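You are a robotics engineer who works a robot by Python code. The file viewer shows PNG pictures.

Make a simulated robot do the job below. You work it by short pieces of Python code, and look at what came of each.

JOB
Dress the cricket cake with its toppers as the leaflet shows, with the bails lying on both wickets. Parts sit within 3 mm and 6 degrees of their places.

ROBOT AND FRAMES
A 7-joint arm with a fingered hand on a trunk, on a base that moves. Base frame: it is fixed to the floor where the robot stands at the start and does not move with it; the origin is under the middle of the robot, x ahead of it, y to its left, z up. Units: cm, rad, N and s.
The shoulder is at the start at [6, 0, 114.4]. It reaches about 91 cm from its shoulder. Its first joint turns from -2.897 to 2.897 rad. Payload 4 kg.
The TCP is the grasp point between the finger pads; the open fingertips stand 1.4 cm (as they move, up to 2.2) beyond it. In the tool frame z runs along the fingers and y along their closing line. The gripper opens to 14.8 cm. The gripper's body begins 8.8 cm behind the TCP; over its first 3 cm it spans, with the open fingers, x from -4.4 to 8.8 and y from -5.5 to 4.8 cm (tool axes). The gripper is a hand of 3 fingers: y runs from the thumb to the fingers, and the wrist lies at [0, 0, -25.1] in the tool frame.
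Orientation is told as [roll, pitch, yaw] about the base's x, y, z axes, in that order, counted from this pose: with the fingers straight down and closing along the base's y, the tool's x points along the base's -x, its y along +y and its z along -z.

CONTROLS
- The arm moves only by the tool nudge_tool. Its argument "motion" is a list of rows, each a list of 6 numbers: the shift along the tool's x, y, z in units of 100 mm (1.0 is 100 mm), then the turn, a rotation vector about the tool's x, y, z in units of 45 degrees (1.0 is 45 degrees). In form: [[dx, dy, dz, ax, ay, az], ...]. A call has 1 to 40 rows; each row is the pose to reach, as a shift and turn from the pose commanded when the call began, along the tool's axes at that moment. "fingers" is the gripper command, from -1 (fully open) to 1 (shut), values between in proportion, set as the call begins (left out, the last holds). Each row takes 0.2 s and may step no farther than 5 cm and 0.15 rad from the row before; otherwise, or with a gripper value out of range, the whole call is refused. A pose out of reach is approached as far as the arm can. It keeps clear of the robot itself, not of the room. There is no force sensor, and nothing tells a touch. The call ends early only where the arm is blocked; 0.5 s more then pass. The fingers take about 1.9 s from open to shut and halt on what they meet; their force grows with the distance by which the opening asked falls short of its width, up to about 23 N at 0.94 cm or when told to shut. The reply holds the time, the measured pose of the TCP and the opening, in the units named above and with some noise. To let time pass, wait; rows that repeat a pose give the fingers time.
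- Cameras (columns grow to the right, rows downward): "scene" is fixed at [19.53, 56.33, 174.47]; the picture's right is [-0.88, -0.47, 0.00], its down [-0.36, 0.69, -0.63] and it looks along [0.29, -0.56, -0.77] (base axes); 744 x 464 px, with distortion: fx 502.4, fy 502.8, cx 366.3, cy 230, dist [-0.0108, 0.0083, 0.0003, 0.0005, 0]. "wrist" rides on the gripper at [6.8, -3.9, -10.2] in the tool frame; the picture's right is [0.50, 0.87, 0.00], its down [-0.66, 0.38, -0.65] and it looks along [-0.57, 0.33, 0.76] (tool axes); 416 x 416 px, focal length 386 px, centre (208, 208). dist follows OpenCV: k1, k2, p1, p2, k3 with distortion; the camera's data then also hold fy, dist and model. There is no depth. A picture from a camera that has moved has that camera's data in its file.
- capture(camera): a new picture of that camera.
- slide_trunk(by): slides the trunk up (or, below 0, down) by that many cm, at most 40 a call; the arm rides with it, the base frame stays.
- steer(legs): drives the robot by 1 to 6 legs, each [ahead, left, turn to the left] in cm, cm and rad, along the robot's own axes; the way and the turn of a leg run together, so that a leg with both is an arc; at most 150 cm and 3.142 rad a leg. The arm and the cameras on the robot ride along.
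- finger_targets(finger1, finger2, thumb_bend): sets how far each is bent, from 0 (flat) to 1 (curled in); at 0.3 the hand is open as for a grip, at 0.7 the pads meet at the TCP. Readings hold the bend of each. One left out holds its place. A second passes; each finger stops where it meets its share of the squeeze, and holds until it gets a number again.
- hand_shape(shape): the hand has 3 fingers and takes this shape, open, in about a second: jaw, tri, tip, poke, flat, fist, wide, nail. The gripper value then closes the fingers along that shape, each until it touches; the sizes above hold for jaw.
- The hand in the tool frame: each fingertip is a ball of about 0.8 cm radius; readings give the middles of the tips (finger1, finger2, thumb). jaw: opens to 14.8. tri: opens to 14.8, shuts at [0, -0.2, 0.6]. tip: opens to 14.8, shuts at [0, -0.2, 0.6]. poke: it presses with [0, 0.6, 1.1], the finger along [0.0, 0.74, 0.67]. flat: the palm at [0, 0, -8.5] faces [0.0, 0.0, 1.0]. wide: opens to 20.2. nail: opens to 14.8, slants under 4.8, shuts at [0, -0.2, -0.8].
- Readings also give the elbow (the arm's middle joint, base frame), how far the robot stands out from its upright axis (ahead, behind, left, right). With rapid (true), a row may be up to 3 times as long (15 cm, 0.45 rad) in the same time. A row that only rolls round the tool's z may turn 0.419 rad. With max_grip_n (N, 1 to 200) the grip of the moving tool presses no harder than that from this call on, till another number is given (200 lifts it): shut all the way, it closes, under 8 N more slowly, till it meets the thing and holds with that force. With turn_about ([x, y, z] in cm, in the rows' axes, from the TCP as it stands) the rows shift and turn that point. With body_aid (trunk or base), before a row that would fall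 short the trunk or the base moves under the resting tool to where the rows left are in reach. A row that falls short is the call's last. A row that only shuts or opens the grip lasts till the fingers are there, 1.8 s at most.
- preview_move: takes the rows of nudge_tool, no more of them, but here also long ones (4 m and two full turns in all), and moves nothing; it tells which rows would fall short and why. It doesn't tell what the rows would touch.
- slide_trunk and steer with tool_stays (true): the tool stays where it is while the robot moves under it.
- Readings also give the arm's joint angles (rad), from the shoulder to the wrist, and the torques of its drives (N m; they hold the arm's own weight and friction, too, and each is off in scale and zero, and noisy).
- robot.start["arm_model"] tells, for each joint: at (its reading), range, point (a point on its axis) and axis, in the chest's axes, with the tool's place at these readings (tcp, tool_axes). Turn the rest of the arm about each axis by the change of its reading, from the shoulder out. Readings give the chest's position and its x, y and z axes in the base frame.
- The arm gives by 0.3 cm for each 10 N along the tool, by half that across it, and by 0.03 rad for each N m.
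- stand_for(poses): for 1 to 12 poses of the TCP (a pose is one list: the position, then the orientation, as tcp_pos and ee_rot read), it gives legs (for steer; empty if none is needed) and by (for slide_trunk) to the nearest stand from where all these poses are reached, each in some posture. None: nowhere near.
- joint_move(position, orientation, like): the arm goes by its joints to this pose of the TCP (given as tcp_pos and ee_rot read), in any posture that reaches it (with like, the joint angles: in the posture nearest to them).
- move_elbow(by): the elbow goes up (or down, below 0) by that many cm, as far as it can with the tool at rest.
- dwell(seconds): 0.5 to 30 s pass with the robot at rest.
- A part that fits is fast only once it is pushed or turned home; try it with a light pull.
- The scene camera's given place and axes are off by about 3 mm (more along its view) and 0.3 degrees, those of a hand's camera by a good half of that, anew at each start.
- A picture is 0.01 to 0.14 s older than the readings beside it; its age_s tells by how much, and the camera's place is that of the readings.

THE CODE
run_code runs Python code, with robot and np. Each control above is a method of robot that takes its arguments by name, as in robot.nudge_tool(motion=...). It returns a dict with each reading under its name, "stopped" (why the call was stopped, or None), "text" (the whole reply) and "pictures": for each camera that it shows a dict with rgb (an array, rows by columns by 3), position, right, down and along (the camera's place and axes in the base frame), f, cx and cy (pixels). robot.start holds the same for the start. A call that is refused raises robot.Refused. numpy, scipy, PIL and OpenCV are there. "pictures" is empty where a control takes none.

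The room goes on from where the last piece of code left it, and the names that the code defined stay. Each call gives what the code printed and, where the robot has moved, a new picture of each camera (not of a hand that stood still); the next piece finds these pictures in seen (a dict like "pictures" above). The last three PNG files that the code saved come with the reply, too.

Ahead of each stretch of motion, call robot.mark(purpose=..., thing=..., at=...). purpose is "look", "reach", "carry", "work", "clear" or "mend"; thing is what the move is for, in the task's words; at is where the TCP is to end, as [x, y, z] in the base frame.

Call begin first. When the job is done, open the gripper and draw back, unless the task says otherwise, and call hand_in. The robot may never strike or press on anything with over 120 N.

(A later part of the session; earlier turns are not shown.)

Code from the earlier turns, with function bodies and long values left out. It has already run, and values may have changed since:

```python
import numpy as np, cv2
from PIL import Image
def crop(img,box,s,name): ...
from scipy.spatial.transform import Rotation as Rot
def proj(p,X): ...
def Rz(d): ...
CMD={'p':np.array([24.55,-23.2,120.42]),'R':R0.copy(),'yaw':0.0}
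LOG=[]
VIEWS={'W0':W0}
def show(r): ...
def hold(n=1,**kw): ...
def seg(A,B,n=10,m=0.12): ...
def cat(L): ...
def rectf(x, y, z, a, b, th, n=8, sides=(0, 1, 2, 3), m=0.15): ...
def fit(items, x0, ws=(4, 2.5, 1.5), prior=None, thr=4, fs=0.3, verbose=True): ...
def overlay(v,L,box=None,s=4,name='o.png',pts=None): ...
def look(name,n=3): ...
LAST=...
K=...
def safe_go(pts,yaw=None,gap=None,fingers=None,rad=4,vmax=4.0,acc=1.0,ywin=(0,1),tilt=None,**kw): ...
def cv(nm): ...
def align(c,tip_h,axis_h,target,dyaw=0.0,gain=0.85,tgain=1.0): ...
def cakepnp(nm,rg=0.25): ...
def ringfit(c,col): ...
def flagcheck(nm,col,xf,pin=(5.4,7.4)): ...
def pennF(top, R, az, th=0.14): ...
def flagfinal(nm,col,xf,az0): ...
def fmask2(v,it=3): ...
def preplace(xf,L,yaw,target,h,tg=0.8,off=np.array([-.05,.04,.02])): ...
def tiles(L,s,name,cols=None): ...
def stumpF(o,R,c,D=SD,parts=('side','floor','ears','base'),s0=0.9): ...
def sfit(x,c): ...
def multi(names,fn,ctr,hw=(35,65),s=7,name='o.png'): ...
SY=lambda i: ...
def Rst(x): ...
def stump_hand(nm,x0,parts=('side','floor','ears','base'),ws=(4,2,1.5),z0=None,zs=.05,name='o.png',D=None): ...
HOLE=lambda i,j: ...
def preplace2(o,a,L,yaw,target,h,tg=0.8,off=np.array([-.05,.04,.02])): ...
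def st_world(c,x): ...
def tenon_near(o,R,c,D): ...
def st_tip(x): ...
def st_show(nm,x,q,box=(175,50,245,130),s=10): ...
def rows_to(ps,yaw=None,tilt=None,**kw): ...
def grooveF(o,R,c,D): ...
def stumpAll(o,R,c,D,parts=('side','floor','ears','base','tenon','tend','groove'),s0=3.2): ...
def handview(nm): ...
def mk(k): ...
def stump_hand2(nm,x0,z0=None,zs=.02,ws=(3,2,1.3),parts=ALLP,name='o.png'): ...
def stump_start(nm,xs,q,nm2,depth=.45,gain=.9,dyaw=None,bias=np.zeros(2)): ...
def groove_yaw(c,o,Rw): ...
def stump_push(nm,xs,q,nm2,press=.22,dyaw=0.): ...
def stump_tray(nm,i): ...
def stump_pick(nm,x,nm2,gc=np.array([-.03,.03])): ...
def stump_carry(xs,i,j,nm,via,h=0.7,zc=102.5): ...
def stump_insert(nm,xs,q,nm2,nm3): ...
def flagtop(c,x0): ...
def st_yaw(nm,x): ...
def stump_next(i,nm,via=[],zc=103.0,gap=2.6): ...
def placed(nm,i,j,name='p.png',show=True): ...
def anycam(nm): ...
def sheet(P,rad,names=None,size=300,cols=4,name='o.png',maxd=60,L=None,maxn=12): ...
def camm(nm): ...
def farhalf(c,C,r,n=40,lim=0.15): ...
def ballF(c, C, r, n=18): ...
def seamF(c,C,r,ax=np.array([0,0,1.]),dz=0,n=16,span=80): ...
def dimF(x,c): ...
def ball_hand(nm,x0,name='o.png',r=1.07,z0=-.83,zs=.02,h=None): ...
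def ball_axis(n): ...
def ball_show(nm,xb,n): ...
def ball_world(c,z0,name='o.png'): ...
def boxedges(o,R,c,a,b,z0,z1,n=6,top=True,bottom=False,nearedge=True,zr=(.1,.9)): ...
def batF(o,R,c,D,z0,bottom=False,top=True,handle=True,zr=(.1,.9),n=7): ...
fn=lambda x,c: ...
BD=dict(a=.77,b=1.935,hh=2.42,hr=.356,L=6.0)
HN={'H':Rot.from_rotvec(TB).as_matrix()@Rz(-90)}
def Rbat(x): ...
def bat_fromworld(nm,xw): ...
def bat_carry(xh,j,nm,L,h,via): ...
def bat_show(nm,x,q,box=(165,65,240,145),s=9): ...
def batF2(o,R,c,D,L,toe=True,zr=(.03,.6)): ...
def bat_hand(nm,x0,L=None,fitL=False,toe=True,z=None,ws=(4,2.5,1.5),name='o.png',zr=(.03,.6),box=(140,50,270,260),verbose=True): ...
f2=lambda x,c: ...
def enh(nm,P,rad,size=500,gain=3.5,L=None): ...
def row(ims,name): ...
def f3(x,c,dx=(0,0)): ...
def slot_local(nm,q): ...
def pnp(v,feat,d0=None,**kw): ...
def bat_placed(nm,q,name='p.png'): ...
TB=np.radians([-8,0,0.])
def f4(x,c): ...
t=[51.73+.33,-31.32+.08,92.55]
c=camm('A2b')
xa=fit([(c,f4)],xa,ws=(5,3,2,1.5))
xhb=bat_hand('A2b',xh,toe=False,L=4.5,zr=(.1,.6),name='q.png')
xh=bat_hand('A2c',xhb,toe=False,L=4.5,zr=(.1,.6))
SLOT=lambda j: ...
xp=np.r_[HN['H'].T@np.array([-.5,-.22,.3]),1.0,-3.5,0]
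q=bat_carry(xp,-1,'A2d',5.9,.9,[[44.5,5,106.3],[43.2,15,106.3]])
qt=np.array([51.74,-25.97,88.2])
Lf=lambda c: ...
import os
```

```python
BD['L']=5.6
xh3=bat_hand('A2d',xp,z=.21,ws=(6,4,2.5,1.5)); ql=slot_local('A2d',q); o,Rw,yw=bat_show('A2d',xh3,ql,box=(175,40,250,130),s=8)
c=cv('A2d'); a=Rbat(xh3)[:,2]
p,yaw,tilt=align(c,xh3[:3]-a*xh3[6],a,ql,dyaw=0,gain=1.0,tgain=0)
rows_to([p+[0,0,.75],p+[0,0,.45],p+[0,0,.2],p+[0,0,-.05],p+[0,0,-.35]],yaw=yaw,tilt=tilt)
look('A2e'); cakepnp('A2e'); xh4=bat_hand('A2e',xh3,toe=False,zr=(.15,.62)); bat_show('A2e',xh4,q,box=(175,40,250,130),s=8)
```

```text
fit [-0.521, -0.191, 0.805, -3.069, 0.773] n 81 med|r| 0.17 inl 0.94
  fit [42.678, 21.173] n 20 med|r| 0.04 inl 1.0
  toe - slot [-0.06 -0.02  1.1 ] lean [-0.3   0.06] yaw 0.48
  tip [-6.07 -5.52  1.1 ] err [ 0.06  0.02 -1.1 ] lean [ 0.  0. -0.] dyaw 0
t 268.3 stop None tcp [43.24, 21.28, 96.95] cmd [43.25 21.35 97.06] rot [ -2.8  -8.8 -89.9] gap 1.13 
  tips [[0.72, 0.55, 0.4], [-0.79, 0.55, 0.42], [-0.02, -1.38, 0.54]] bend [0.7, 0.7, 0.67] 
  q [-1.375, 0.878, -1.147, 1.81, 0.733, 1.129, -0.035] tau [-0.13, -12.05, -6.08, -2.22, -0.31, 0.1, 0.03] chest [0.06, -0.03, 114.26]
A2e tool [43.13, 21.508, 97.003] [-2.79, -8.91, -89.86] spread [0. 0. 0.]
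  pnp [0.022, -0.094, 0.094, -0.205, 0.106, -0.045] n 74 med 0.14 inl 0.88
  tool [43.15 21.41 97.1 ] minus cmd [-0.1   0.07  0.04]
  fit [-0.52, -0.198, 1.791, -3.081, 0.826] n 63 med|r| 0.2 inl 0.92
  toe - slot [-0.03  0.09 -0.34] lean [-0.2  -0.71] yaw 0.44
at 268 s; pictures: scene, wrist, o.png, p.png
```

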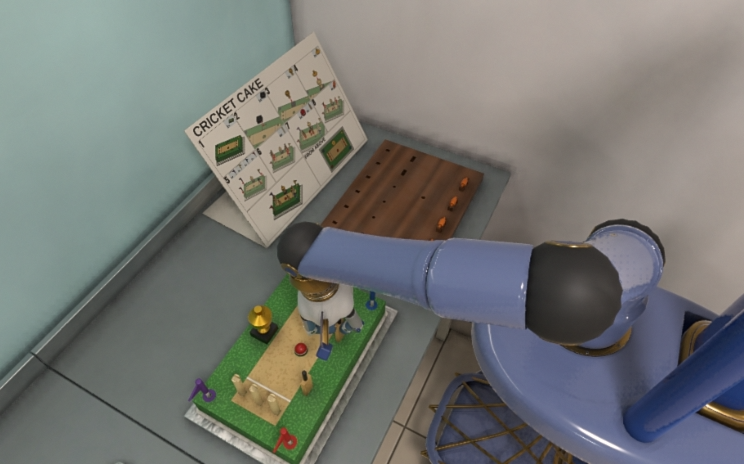

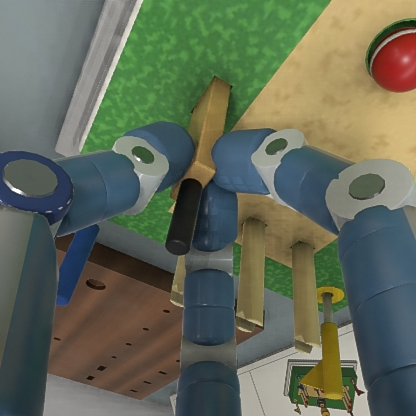

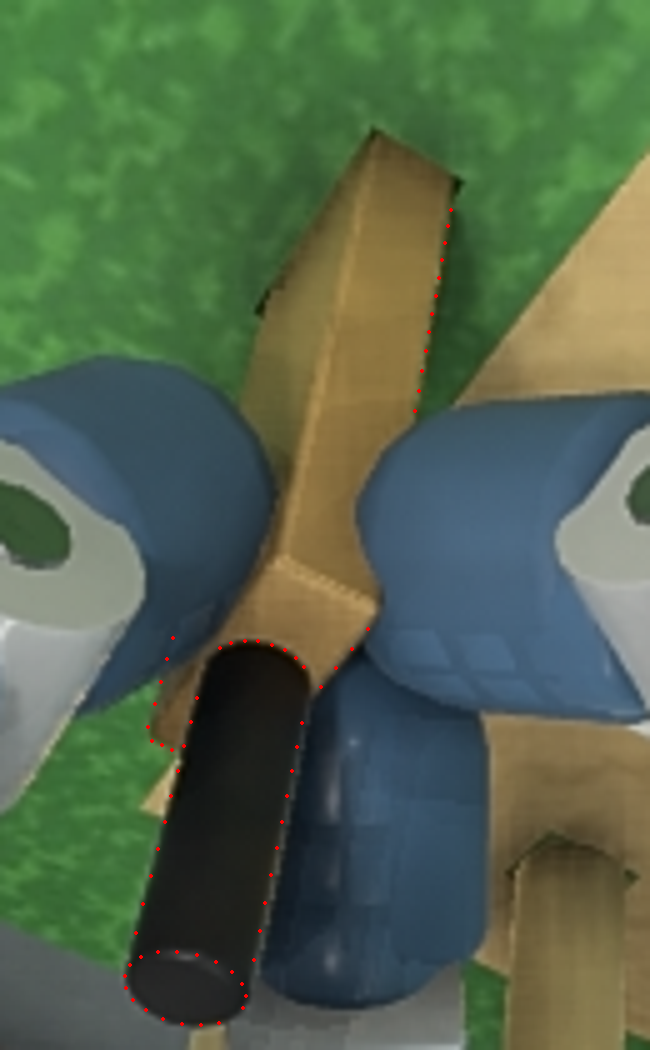

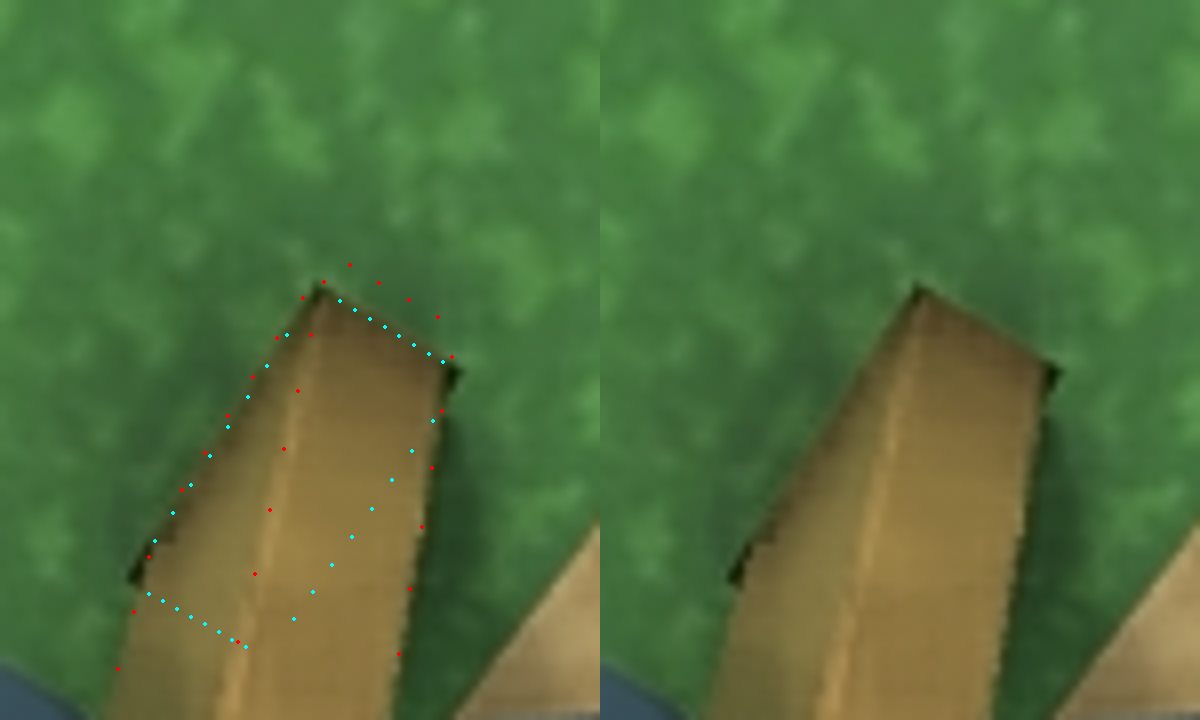

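```python
p0=CMD['p'].copy()
robot.mark(purpose='work',thing='bat',at=[float(v) for v in p0+[0,0,-1.05]])
rows_to([p0+[0,0,-.35],p0+[0,0,-.72],p0+[0,0,-1.05]])
look('A2f'); c=cakepnp('A2f'); lag=c['tp'][2]-CMD['p'][2]
xh5=bat_hand('A2f',xh4,z=.3,toe=False,zr=(.3,.62)); o,Rw,yw=bat_show('A2f',xh5,q,box=(175,40,250,130),s=8); print(o-q,lag)
if lag>.15 and o[2]-q[2]<4.65 and abs(yw)<3:
    robot.mark(purpose='clear',thing='bat',at=[float(p0[0]),float(p0[1]),103])
    hold(1,gap=2.2); look('A2g'); bat_placed('A2g',q,name='q.png')
```

```text
t 269.4 stop None tcp [43.2, 21.36, 96.13] cmd [43.25 21.35 96.01] rot [ -2.8  -8.8 -89.9] gap 1.14 
  tips [[0.72, 0.51, 0.4], [-0.79, 0.55, 0.42], [-0.02, -1.38, 0.54]] bend [0.7, 0.7, 0.67] 
  q [-1.372, 0.902, -1.143, 1.813, 0.761, 1.122, -0.049] tau [-0.21, -11.19, -4.83, -1.94, 0.0, 0.13, 0.07] chest [0.04, -0.05, 114.25]
A2f tool [43.114, 21.429, 96.153] [-2.84, -8.78, -89.84] spread [0. 0. 0.]
  pnp [0.075, 0.003, 0.039, -0.349, 0.05, -0.04] n 90 med 0.13 inl 0.9
  tool [43.19 21.43 96.19] minus cmd [-0.06  0.09  0.19]
  fit [-0.533, -0.174, 1.408, -2.833, 1.222] n 66 med|r| 0.17 inl 0.85
  toe - slot [-0.03  0.1  -1.16] lean [ 0.05 -0.33] yaw 0.84
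[-0.02  0.07  4.44] 0.18578997364726035
t 270.8 stop None tcp [43.28, 21.36, 95.9] cmd [43.25 21.35 96.01] rot [ -2.8  -8.8 -89.9] gap 2.15 
  tips [[1.64, 0.94, 0.54], [-1.52, 0.95, 0.57], [0.01, -1.89, 0.55]] bend [0.64, 0.65, 0.64] 
  q [-1.372, 0.904, -1.141, 1.815, 0.763, 1.119, -0.051] tau [-0.06, -12.19, -5.91, -2.52, -0.24, 0.12, 0.0] chest [0.05, -0.04, 114.24]
A2g tool [43.193, 21.396, 95.997] [-2.76, -8.85, -89.87] spread [0. 0. 0.]
  pnp [-0.019, 0.056, 0.074, -0.235, 0.058, -0.028] n 104 med 0.15 inl 0.93
  tool [43.17 21.45 96.07] minus cmd [-0.08  0.11  0.07]
  fit [42.684, 21.258, 96.529, 0.448, -0.023, 0.076] n 77 med|r| 0.17 inl 0.87
  top - slot [-0.01  0.06  4.45]
at 271 s; pictures: scene, wrist, o.png, p.png, q.png
```

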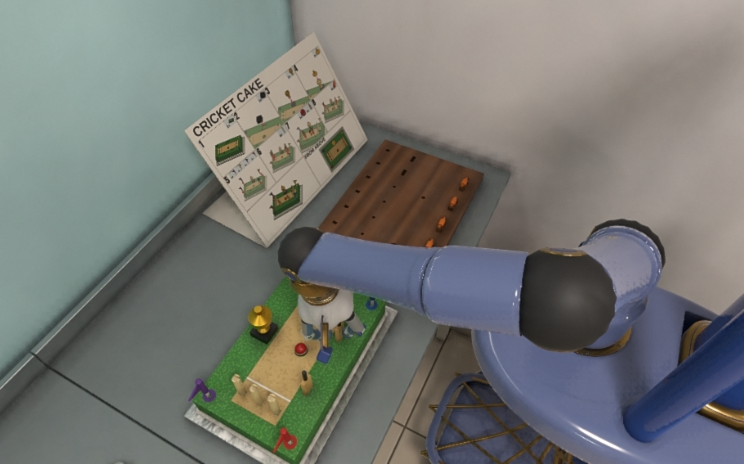

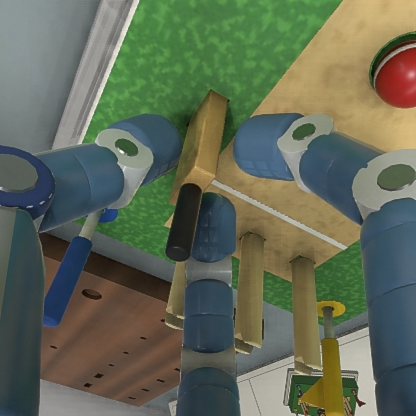

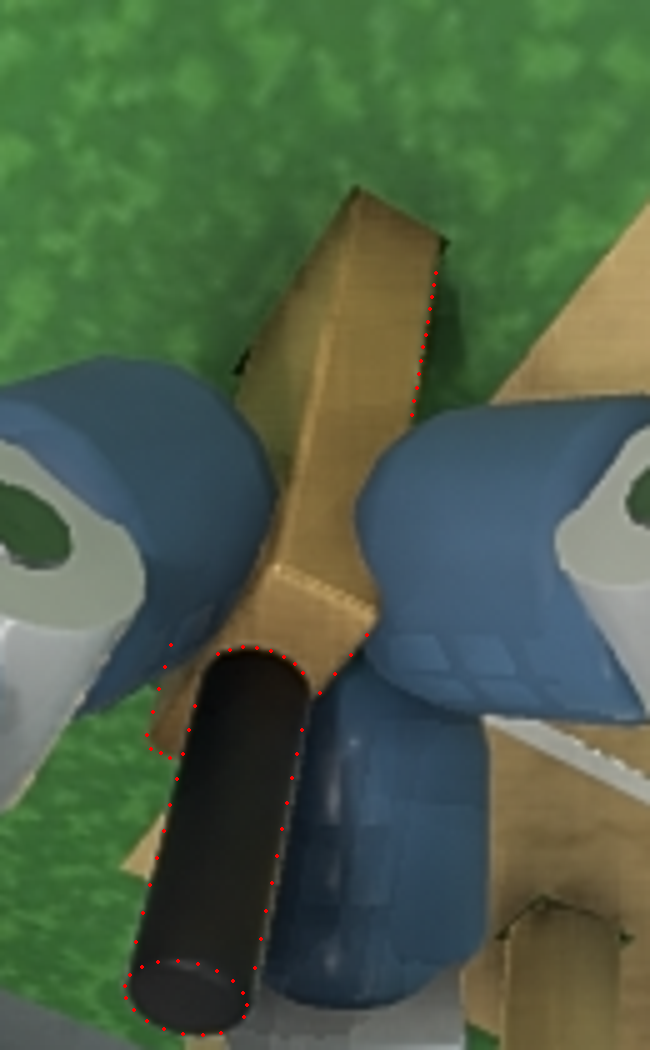

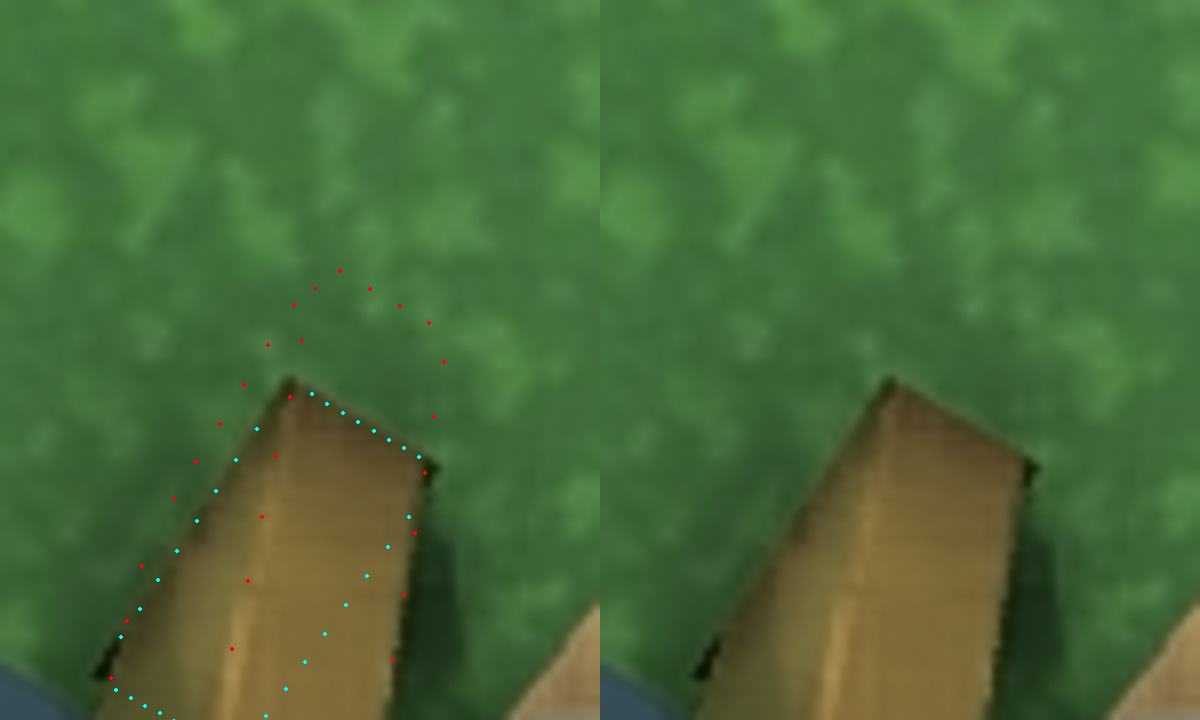

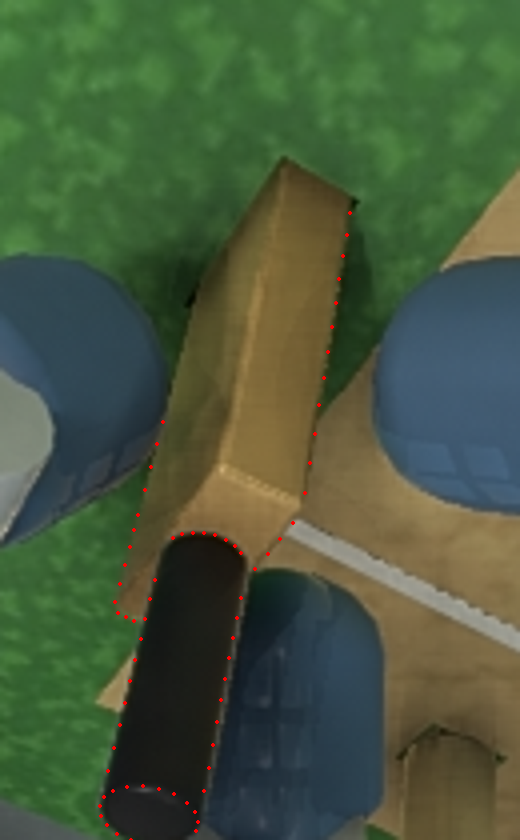

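```python
a=Image.fromarray(VIEWS['W3']['rgb'][0:200,280:416]).resize((136*5,200*5),Image.BICUBIC)
b=Image.fromarray(VIEWS['B0a']['rgb'][40:170,0:70]).resize((70*7,130*7),Image.BICUBIC)
row([a,b],'o.png')
print(proj(anycam('W3'),np.array([[37.2,-28.5,89.5]])),proj(anycam('W1'),np.array([[37.2,-28.5,89.5]])))
row([enh(n,P,2.3,size=600,gain=1.7) for n,P in (('F3c',[37.2,-21.4,89.3]),('F0c',[37.2,-7.35,89.3]))],'p.png')
row([enh(n,P,2.3,size=600,gain=1.7) for n,P in (('W2',[37.2,-28.5,89.3]),('W1',[37.2,-28.5,89.3]))],'q.png')
```

```text
[[390.74  90.74]] [[326.18   8.24]]
at 271 s; pictures: o.png, p.png, q.png
```

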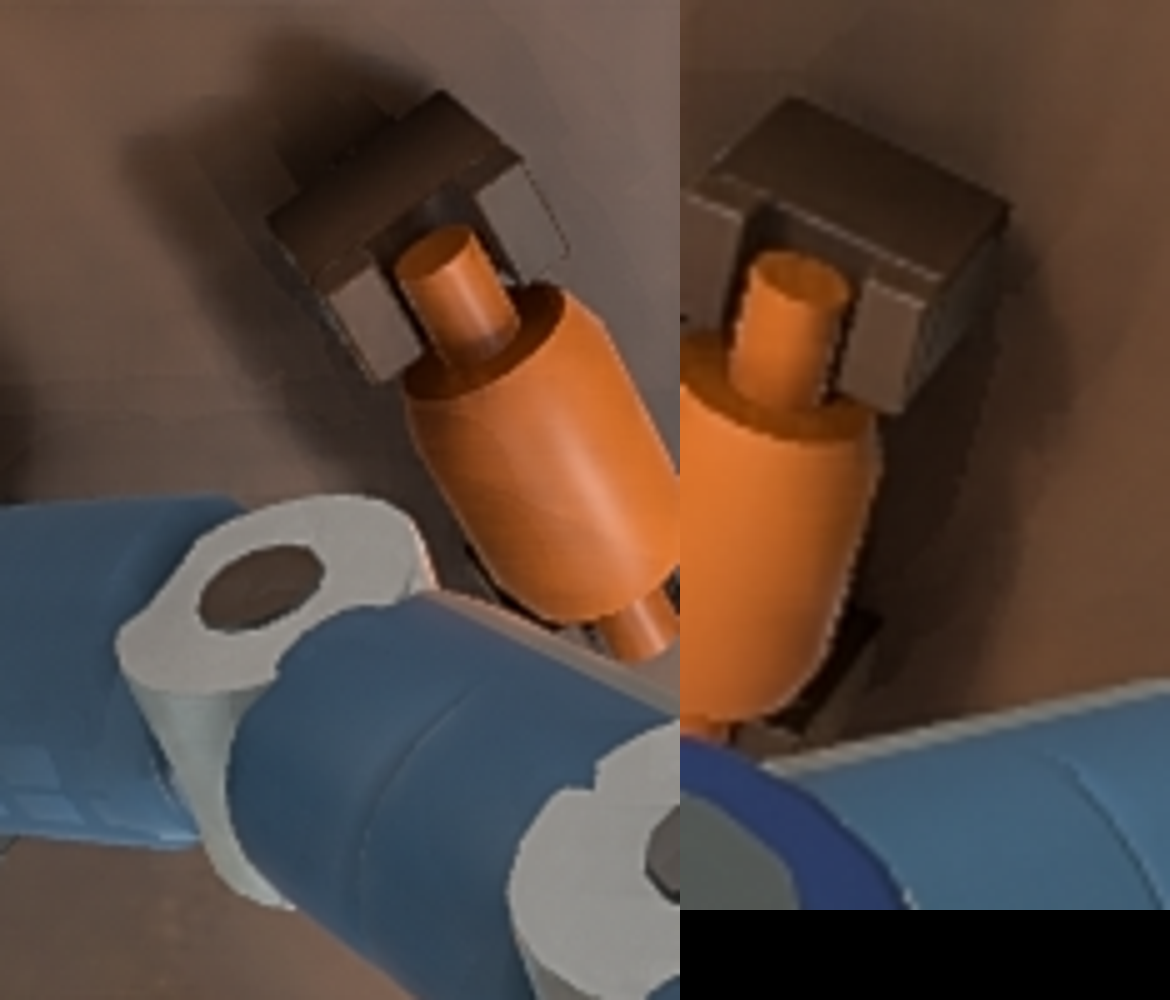

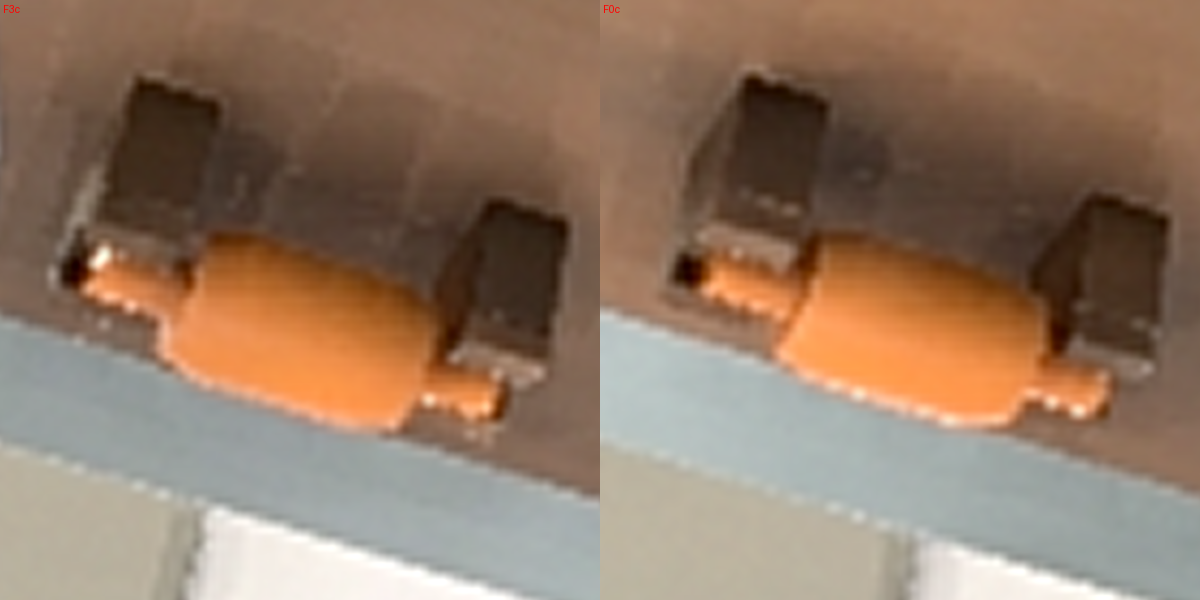

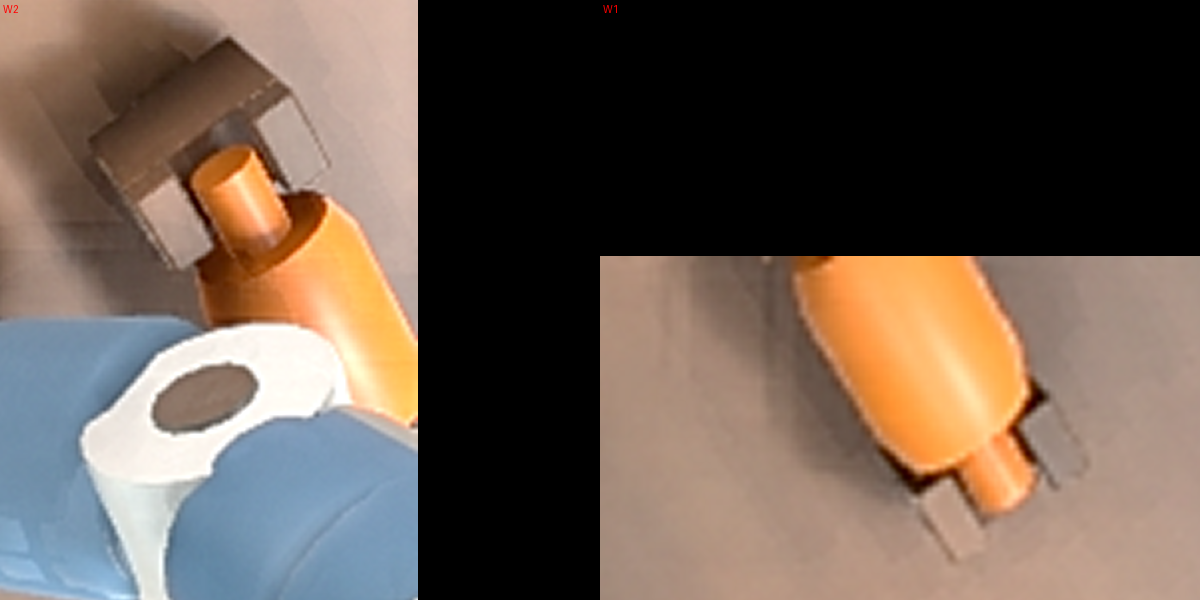

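```python
LD=dict(rb=.6,re=.5,lb=.97,lc=.6,rs=.25,lt=1.6)
def cone_sil(c,P0,P1,r0,r1,n):
    """two silhouette lines of a (nearly cylindrical) cone"""
    d=(P1-P0)/np.linalg.norm(P1-P0); out=[]
    for s in (1,-1):
        X=[]
        for f in np.linspace(0,1,n):
            P=P0+(P1-P0)*f; r=r0+(r1-r0)*f; v=c['position']-P; k=(r1-r0)/np.linalg.norm(P1-P0); vp=v-d*(v@d); D=np.linalg.norm(vp); e1=vp/D; e2=np.cross(d,e1)
            cs_=np.clip((r+k*(v@d))/D,-1,1); X.append(P+r*(cs_*e1+s*np.sqrt(1-cs_**2)*e2))
        X=np.array(X); T=X[-1]-X[0]; out.append((X,np.tile(T/np.linalg.norm(T),(n,1))))
    return cat(out)
def arc_ax(c,P,d,r,a0,a1,n):
    v=c['position']-P; vp=v-d*(v@d); e1=vp/np.linalg.norm(vp); e2=np.cross(d,e1); a=np.radians(np.linspace(a0,a1,n))[:,None]
    return P+r*(np.cos(a)*e1+np.sin(a)*e2), -np.sin(a)*e1+np.cos(a)*e2
def bailF(o,d,c,D=None,spig=True):
    D=D or LD; o=np.array(o,float); E=[cone_sil(c,o-d*D['lc']*.9,o+d*D['lc']*.9,D['rb'],D['rb'],7)]
    for s in (1,-1):
        e=d*s; E.append(cone_sil(c,o+e*(D['lc']+.08),o+e*(D['lb']-.06),D['rb']-.2*(D['rb']-D['re']),D['re']+.15*(D['rb']-D['re']),3))
        E.append(arc_ax(c,o+e*D['lb'],e,D['re'],-65,65,9))
        if spig:
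            E.append(cone_sil(c,o+e*(D['lb']+.25),o+e*(D['lt']-.08),D['rs'],D['rs'],4)); E.append(arc_ax(c,o+e*D['lt'],e,D['rs'],-60,60,6))
    return cat(E)
def dirv(yaw,pitch=0): a,b=np.radians([yaw,pitch]); return np.array([np.cos(a)*np.cos(b),np.sin(a)*np.cos(b),np.sin(b)])
kk=['rb','re','lb','lc','rs','lt']
items=[('W3',3),('W2',3),('W1',3),('F3c',2),('F3a',2),('F0c',0),('F0b',0),('B0a',0),('F0c',2),('F0b',3),('W0',0),('W0',1)]
BY=[-7.35,-14.4,-21.4,-28.5]
cams={n:camm(n) for n,_ in items}
def mk(i): return lambda x,c: bailF([x[0],x[2+i],x[1]],dirv(90),c,dict(zip(kk,x[6:12])))
x0=np.r_[37.2,89.65,BY,[LD[k] for k in kk]]
XB=fit([(cams[n],mk(i)) for n,i in items],x0,ws=(5,3,2,1.5),prior=lambda x:[(x[9]-.6)*5])
ims=[enh(n,[XB[0],XB[2+i],XB[1]],2.2,size=400,gain=1.3,L=lambda c:[[],[],[],mk(i)(XB,c)][3:]*1) for n,i in items]
im=Image.new('RGB',(1600,1200))
for k,t in enumerate(ims): im.paste(t,((k%4)*400,(k//4)*400))
im.save('o.png')
```

```text
fit [37.255, 89.556, -7.422, -14.375, -21.416, -28.381, 0.579, 0.489, 0.934, 0.586, 0.227, 1.587] n 719 med|r| 0.28 inl 0.75
at 271 s; pictures: o.png
```

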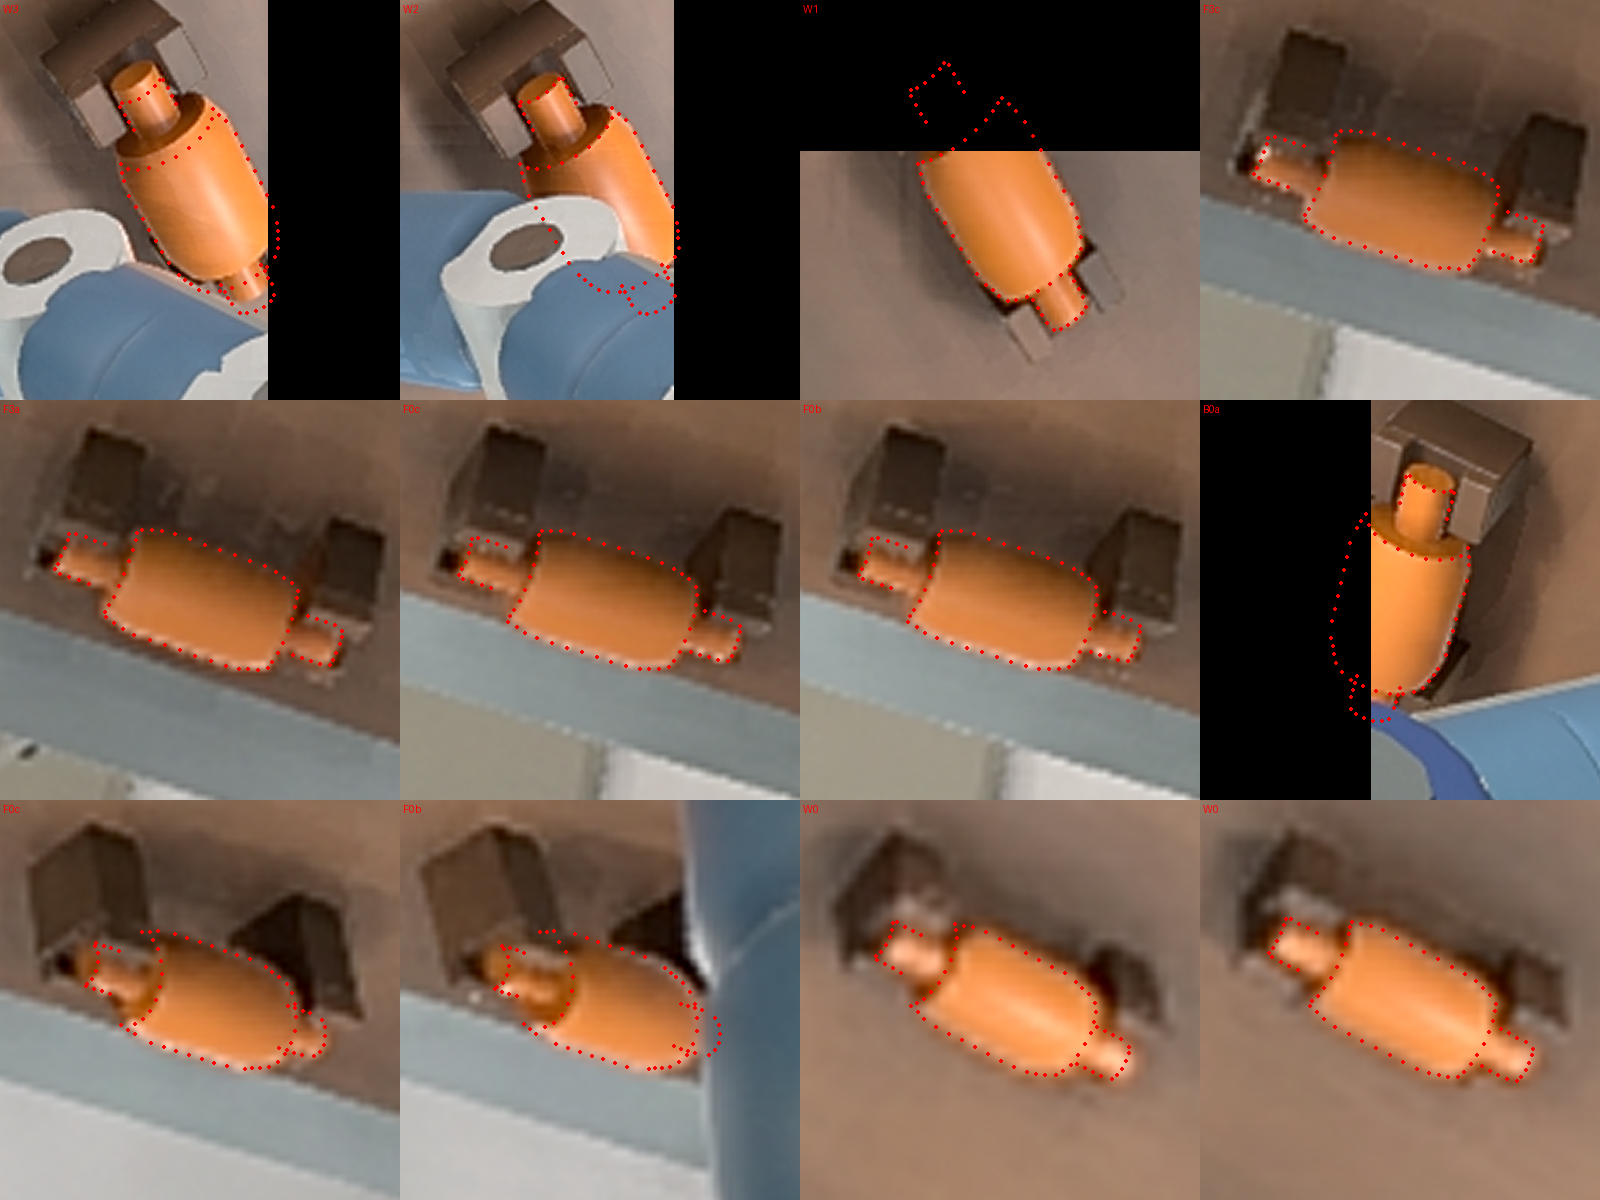

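```python
LD.update(dict(zip(kk,XB[6:12]))); BY=[-7.42,-14.4,-21.41,-28.4]; BX=37.25; BZ=89.56
p=CMD['p'].copy(); t=[BX+.05,BY[0]-.72-.04,93.2]
robot.mark(purpose='reach',thing='bail',at=[t[0],t[1],90.1])
safe_go([[p[0],p[1],103.2],[t[0]+.5,t[1]+3,101.5],t],yaw=-120,tilt=np.zeros(3),rad=2.5,ywin=(.22,.85),max_grip_n=7)
look('L0a'); c=camm('L0a')
def bail_tray(nm,i,z=None,name='o.png',x0=None):
    c=camm(nm); z=z or BZ
    fn=lambda x,c: bailF([x[0],x[1],z],dirv(90+x[2]),c)
    x=fit([(c,fn)],x0 if x0 is not None else [BX,BY[i],0.01],ws=(5,3,2,1.3)); u=proj(c,np.array([[x[0],x[1],z]]))[0]
    overlay(c,[fn(x,c)],(u[0]-50,u[1]-60,u[0]+50,u[1]+60),7,name); return x
xl=bail_tray('L0a',0)
```

```text
t 274.2 stop None tcp [37.24, -8.25, 93.11] cmd [37.3  -8.18 93.2 ] rot [  -0.1    0.1 -119.9] gap 2.2 
  tips [[1.52, 1.01, 0.67], [-1.52, 0.95, 0.57], [0.01, -1.89, 0.55]] bend [0.64, 0.64, 0.64] 
  q [-0.707, 0.625, -1.127, 2.335, 0.908, 0.737, -0.572] tau [-0.28, -8.71, -4.04, -2.09, 0.03, 0.06, 0.05] chest [0.06, -0.05, 114.3]
L0a tool [37.141, -8.117, 93.14] [-0.34, 0.15, -119.93] spread [0. 0. 0.]
  fit [37.313, -7.348, 0.161] n 72 med|r| 0.13 inl 0.97
at 274 s; pictures: scene, wrist, o.png
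```

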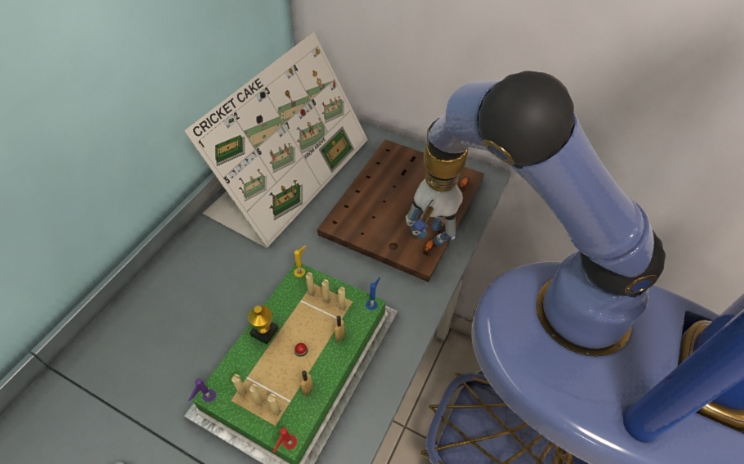

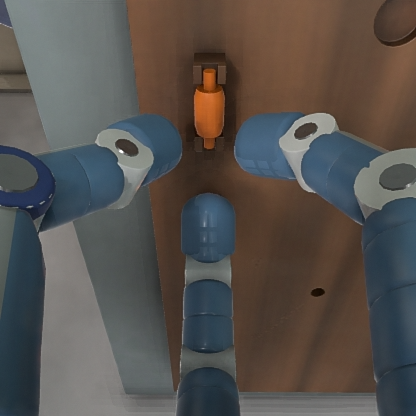

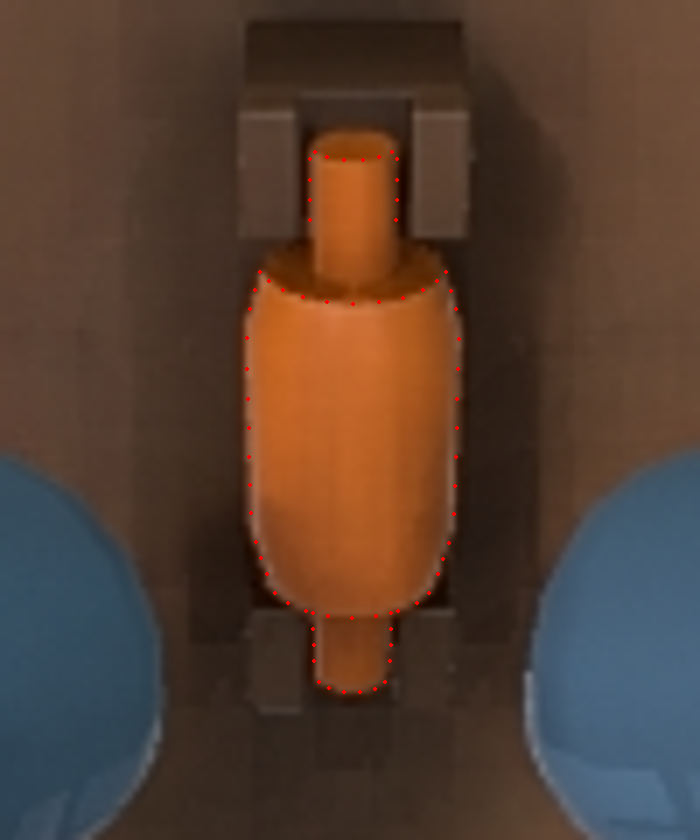

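```python
def ftar(**kw):
    global LAST
    r=robot.finger_targets(**kw); LAST=r; LOG.append(({k:v for k,v in r.items() if k!='pictures'},dict(CMD))); show(r); return r
r=ftar(finger1=.62,finger2=.22,thumb_bend=.62); print(r['text'])
look('L0b',n=2); xl=bail_tray('L0b',0)
```

```text
t 275.5 stop None tcp [37.26, -8.24, 93.13] cmd [37.3  -8.18 93.2 ] rot [  -0.1    0.2 -119.9] gap 2.42 
  tips [[1.92, 1.09, 0.6], [-3.23, 1.74, 1.1], [0.05, -2.26, 0.6]] bend [0.62, 0.53, 0.62] 
  q [-0.707, 0.623, -1.127, 2.335, 0.908, 0.737, -0.572] tau [-0.01, -8.05, -3.63, -1.98, -0.05, 0.09, 0.06] chest [0.06, -0.05, 114.3]
clock: 275.5
tcp_pos: [37.26, -8.24, 93.13]
ee_rot: [-0.002, 0.003, -2.093]
finger_gap: 2.42
shape: fingers
bend: [0.62, 0.53, 0.62]
fingertips: [[1.92, 1.09, 0.6], [-3.23, 1.74, 1.1], [0.05, -2.26, 0.6]]
joint angles: [-0.707, 0.623, -1.127, 2.335, 0.908, 0.737, -0.572]
joint torques: [-0.01, -8.05, -3.63, -1.98, -0.05, 0.09, 0.06]
elbow: [23.9, 11.04, 140.87]
trunk travel left (down, up): [-57.9, 1.1]
robot x, y, heading: [-0.26, 0.27, 0.003]
stands out: [43.2, 28.5, 32.2, 26.1]
chest position: [0.06, -0.05, 114.3]
chest axes: [[1.0, 0.0, -0.0001], [0.0, 1.0, -0.0001], [0.0001, 0.0001, 1.0]]
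L0b tool [37.158, -8.099, 93.171] [-0.28, 0.17, -119.96] spread [0. 0. 0.]
  fit [37.289, -7.338, -0.002] n 72 med|r| 0.1 inl 0.99
at 275 s; pictures: scene, wrist, o.png
```

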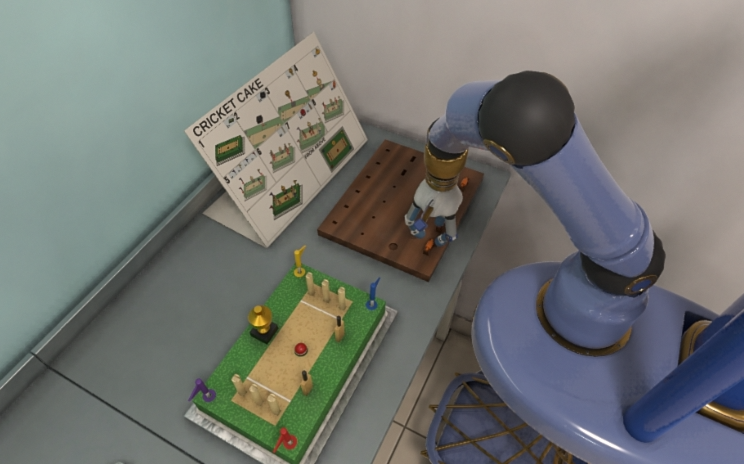

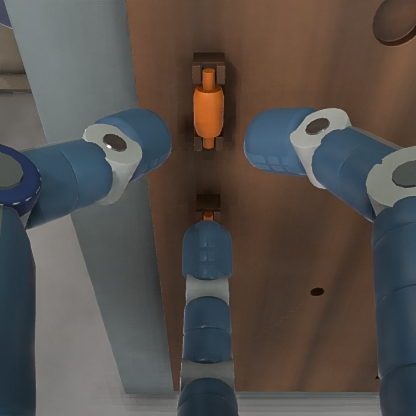

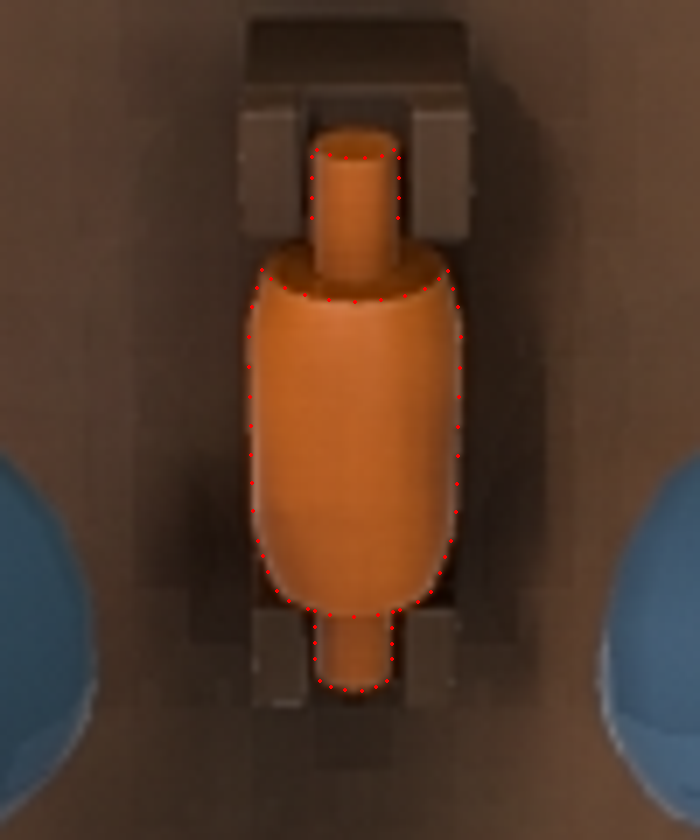

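```python
r=robot.capture(camera='wrist'); print(r['text']); Image.fromarray(r['pictures']['wrist']['rgb']).resize((832,832)).save('o.png')
```

```text
taken
at 275 s; pictures: o.png
```

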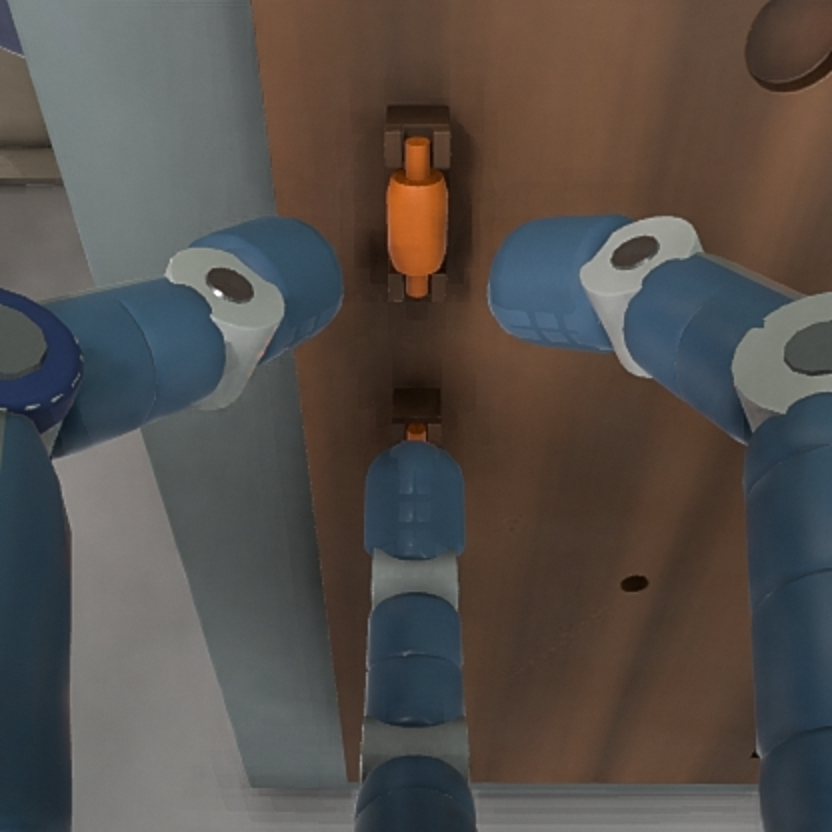

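```python
r=ftar(finger2=.22); print(r['text'][:400])
```

```text
t 276.8 stop None tcp [37.26, -8.25, 93.13] cmd [37.3  -8.18 93.2 ] rot [  -0.1    0.2 -119.9] gap 2.42 
  tips [[1.92, 1.09, 0.6], [-5.34, 3.1, 0.94], [0.05, -2.26, 0.6]] bend [0.62, 0.4, 0.62] 
  q [-0.707, 0.623, -1.127, 2.335, 0.908, 0.737, -0.572] tau [0.05, -8.26, -3.59, -2.01, -0.02, 0.08, 0.05] chest [0.06, -0.05, 114.3]
clock: 276.8
tcp_pos: [37.26, -8.25, 93.13]
ee_rot: [-0.002, 0.003, -2.093]
finger_gap: 2.42
shape: fingers
bend: [0.62, 0.4, 0.62]
fingertips: [[1.92, 1.09, 0.6], [-5.34, 3.1, 0.94], [0.05, -2.26, 0.6]]
joint angles: [-0.707, 0.623, -1.127, 2.335, 0.908, 0.737, -0.572]
joint torques: [0.05, -8.26, -3.59, -2.01, -0.02, 0.08, 0.05]
elbow: [23.9, 11.04, 140.87]
trunk travel left (down, up): [-57.9,
at 277 s; pictures: scene, wrist
```

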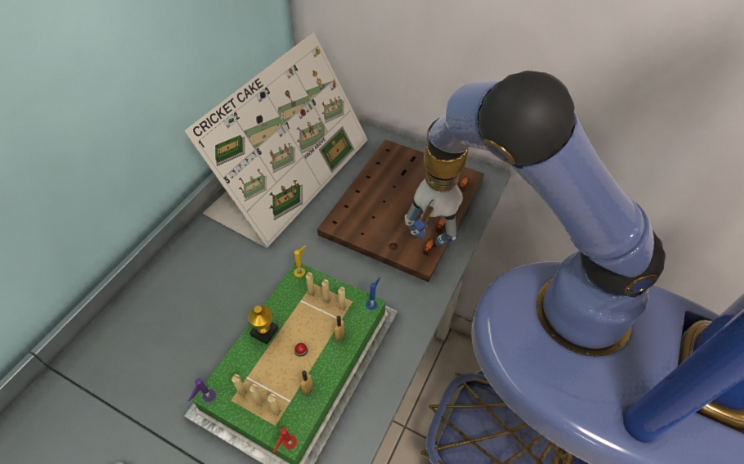

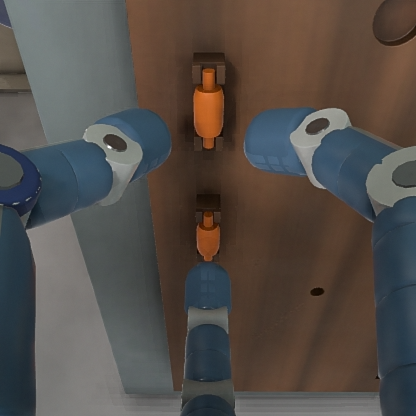

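```python
for k in range(2):
    r=ftar(finger2=.2)
    if r['bend'][1]<.225: break
print(r['fingertips'])
```

```text
t 278.1 stop None tcp [37.26, -8.25, 93.13] cmd [37.3  -8.18 93.2 ] rot [  -0.1    0.2 -119.9] gap 2.43 
  tips [[1.92, 1.09, 0.6], [-7.62, 4.3, 0.31], [0.05, -2.26, 0.6]] bend [0.62, 0.26, 0.62] 
  q [-0.707, 0.623, -1.127, 2.335, 0.908, 0.737, -0.572] tau [-0.1, -8.39, -3.72, -2.36, -0.01, 0.1, 0.06] chest [0.06, -0.05, 114.3]
t 279.0 stop None tcp [37.26, -8.25, 93.13] cmd [37.3  -8.18 93.2 ] rot [  -0.1    0.2 -119.9] gap 2.43 
  tips [[1.92, 1.09, 0.6], [-7.99, 4.62, 0.04], [0.05, -2.26, 0.6]] bend [0.62, 0.21, 0.62] 
  q [-0.707, 0.623, -1.127, 2.335, 0.908, 0.737, -0.572] tau [-0.11, -8.5, -3.58, -2.32, -0.03, 0.1, 0.05] chest [0.06, -0.05, 114.3]
[[1.92, 1.09, 0.6], [-7.99, 4.62, 0.04], [0.05, -2.26, 0.6]]
at 279 s; pictures: scene, wrist
```

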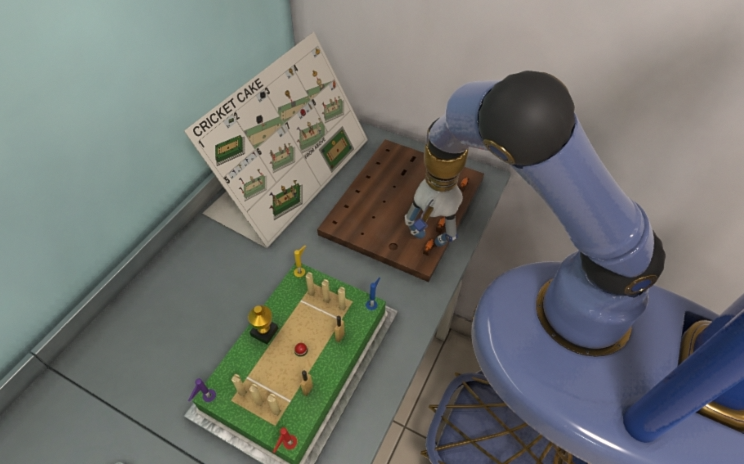

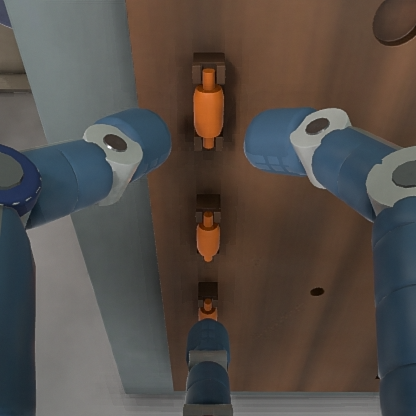

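```python
t=[xl[0],xl[1]-.72,90.14]
robot.mark(purpose='reach',thing='bail',at=[float(v) for v in t])
safe_go([t]); look('L0c')
def bail_hand(nm,x0,z=None,fitz=False,name='o.png',ws=(4,2.5,1.3),verbose=True,D=None):
    """x: centre in the hand frame, yaw and pitch (deg) of the axis; nominal axis azimuth 30"""
    h=handview(nm); x0=np.array(x0,float); z=x0[2] if z is None else z
    full=lambda y: np.r_[y[0],y[1],y[4] if fitz else z,y[2],y[3]]
    def fn(y,c): x=full(y); return bailF(x[:3],dirv(30+x[3],x[4]),c,D)
    y=fit([(h,fn)],np.r_[x0[[0,1,3,4]]+1e-2,[z] if fitz else []],ws=ws,thr=2.5,verbose=False)
    cc,f,t_,n,ok=fit.D[0]; e=((proj(cc,fn(y,cc)[0])-t_)*n).sum(1)[ok]; x=full(y)
    if verbose: print('  bail in hand',np.round(x,3).tolist(),'axial',round(x[:2]@dirv(30)[:2],3),'lateral',round(x[:2]@dirv(120)[:2],3),'n',len(e),'cost',round(np.log1p((e/.3)**2).mean(),3))
    overlay(h,[fn(y,h)],(158,80,258,215),7,name); return x
x0=np.r_[-.72*dirv(30)[:2],-.58,0,0]
xh=bail_hand('L0c',x0,fitz=True); xh=bail_hand('L0c',x0)
# two-view fit of height and shape
cs=[camm('L0b'),camm('L0c')]
fn=lambda x,c: bailF(x[:3],dirv(90+x[3]),c,dict(zip(kk,x[4:10])))
X2=fit([(cs[0],fn),(cs[1],lambda x,c: fn(np.r_[x[0]+x[10],x[1:10]],c))],np.r_[xl[:2],BZ,0.01,[LD[k] for k in kk],0.01],ws=(3,2,1.3),prior=lambda x:[(x[7]-.6)*5])
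```

```text
t 280.1 stop None tcp [37.29, -8.17, 90.12] cmd [37.29 -8.06 90.14] rot [  -0.1    0.1 -119.9] gap 2.43 
  tips [[1.92, 1.09, 0.6], [-7.99, 4.62, 0.04], [0.05, -2.26, 0.6]] bend [0.62, 0.21, 0.62] 
  q [-0.625, 0.684, -1.016, 2.346, 1.03, 0.681, -0.665] tau [-0.28, -9.45, -3.81, -1.46, 0.02, 0.05, -0.01] chest [0.06, -0.07, 114.27]
L0c tool [37.062, -8.035, 90.024] [-0.26, 0.08, -119.9] spread [0. 0. 0.]
  bail in hand [-0.652, -0.348, -0.523, 0.043, -0.305] axial -0.738 lateral 0.025 n 70 cost 0.346
  bail in hand [-0.617, -0.327, -0.58, 0.048, 0.134] axial -0.698 lateral 0.025 n 70 cost 0.374
  fit [37.29, -7.272, 89.7, 0.072, 0.581, 0.478, 0.925, 0.576, 0.222, 1.563, 0.02] n 143 med|r| 0.08 inl 0.98
at 280 s; pictures: scene, wrist, o.png
```

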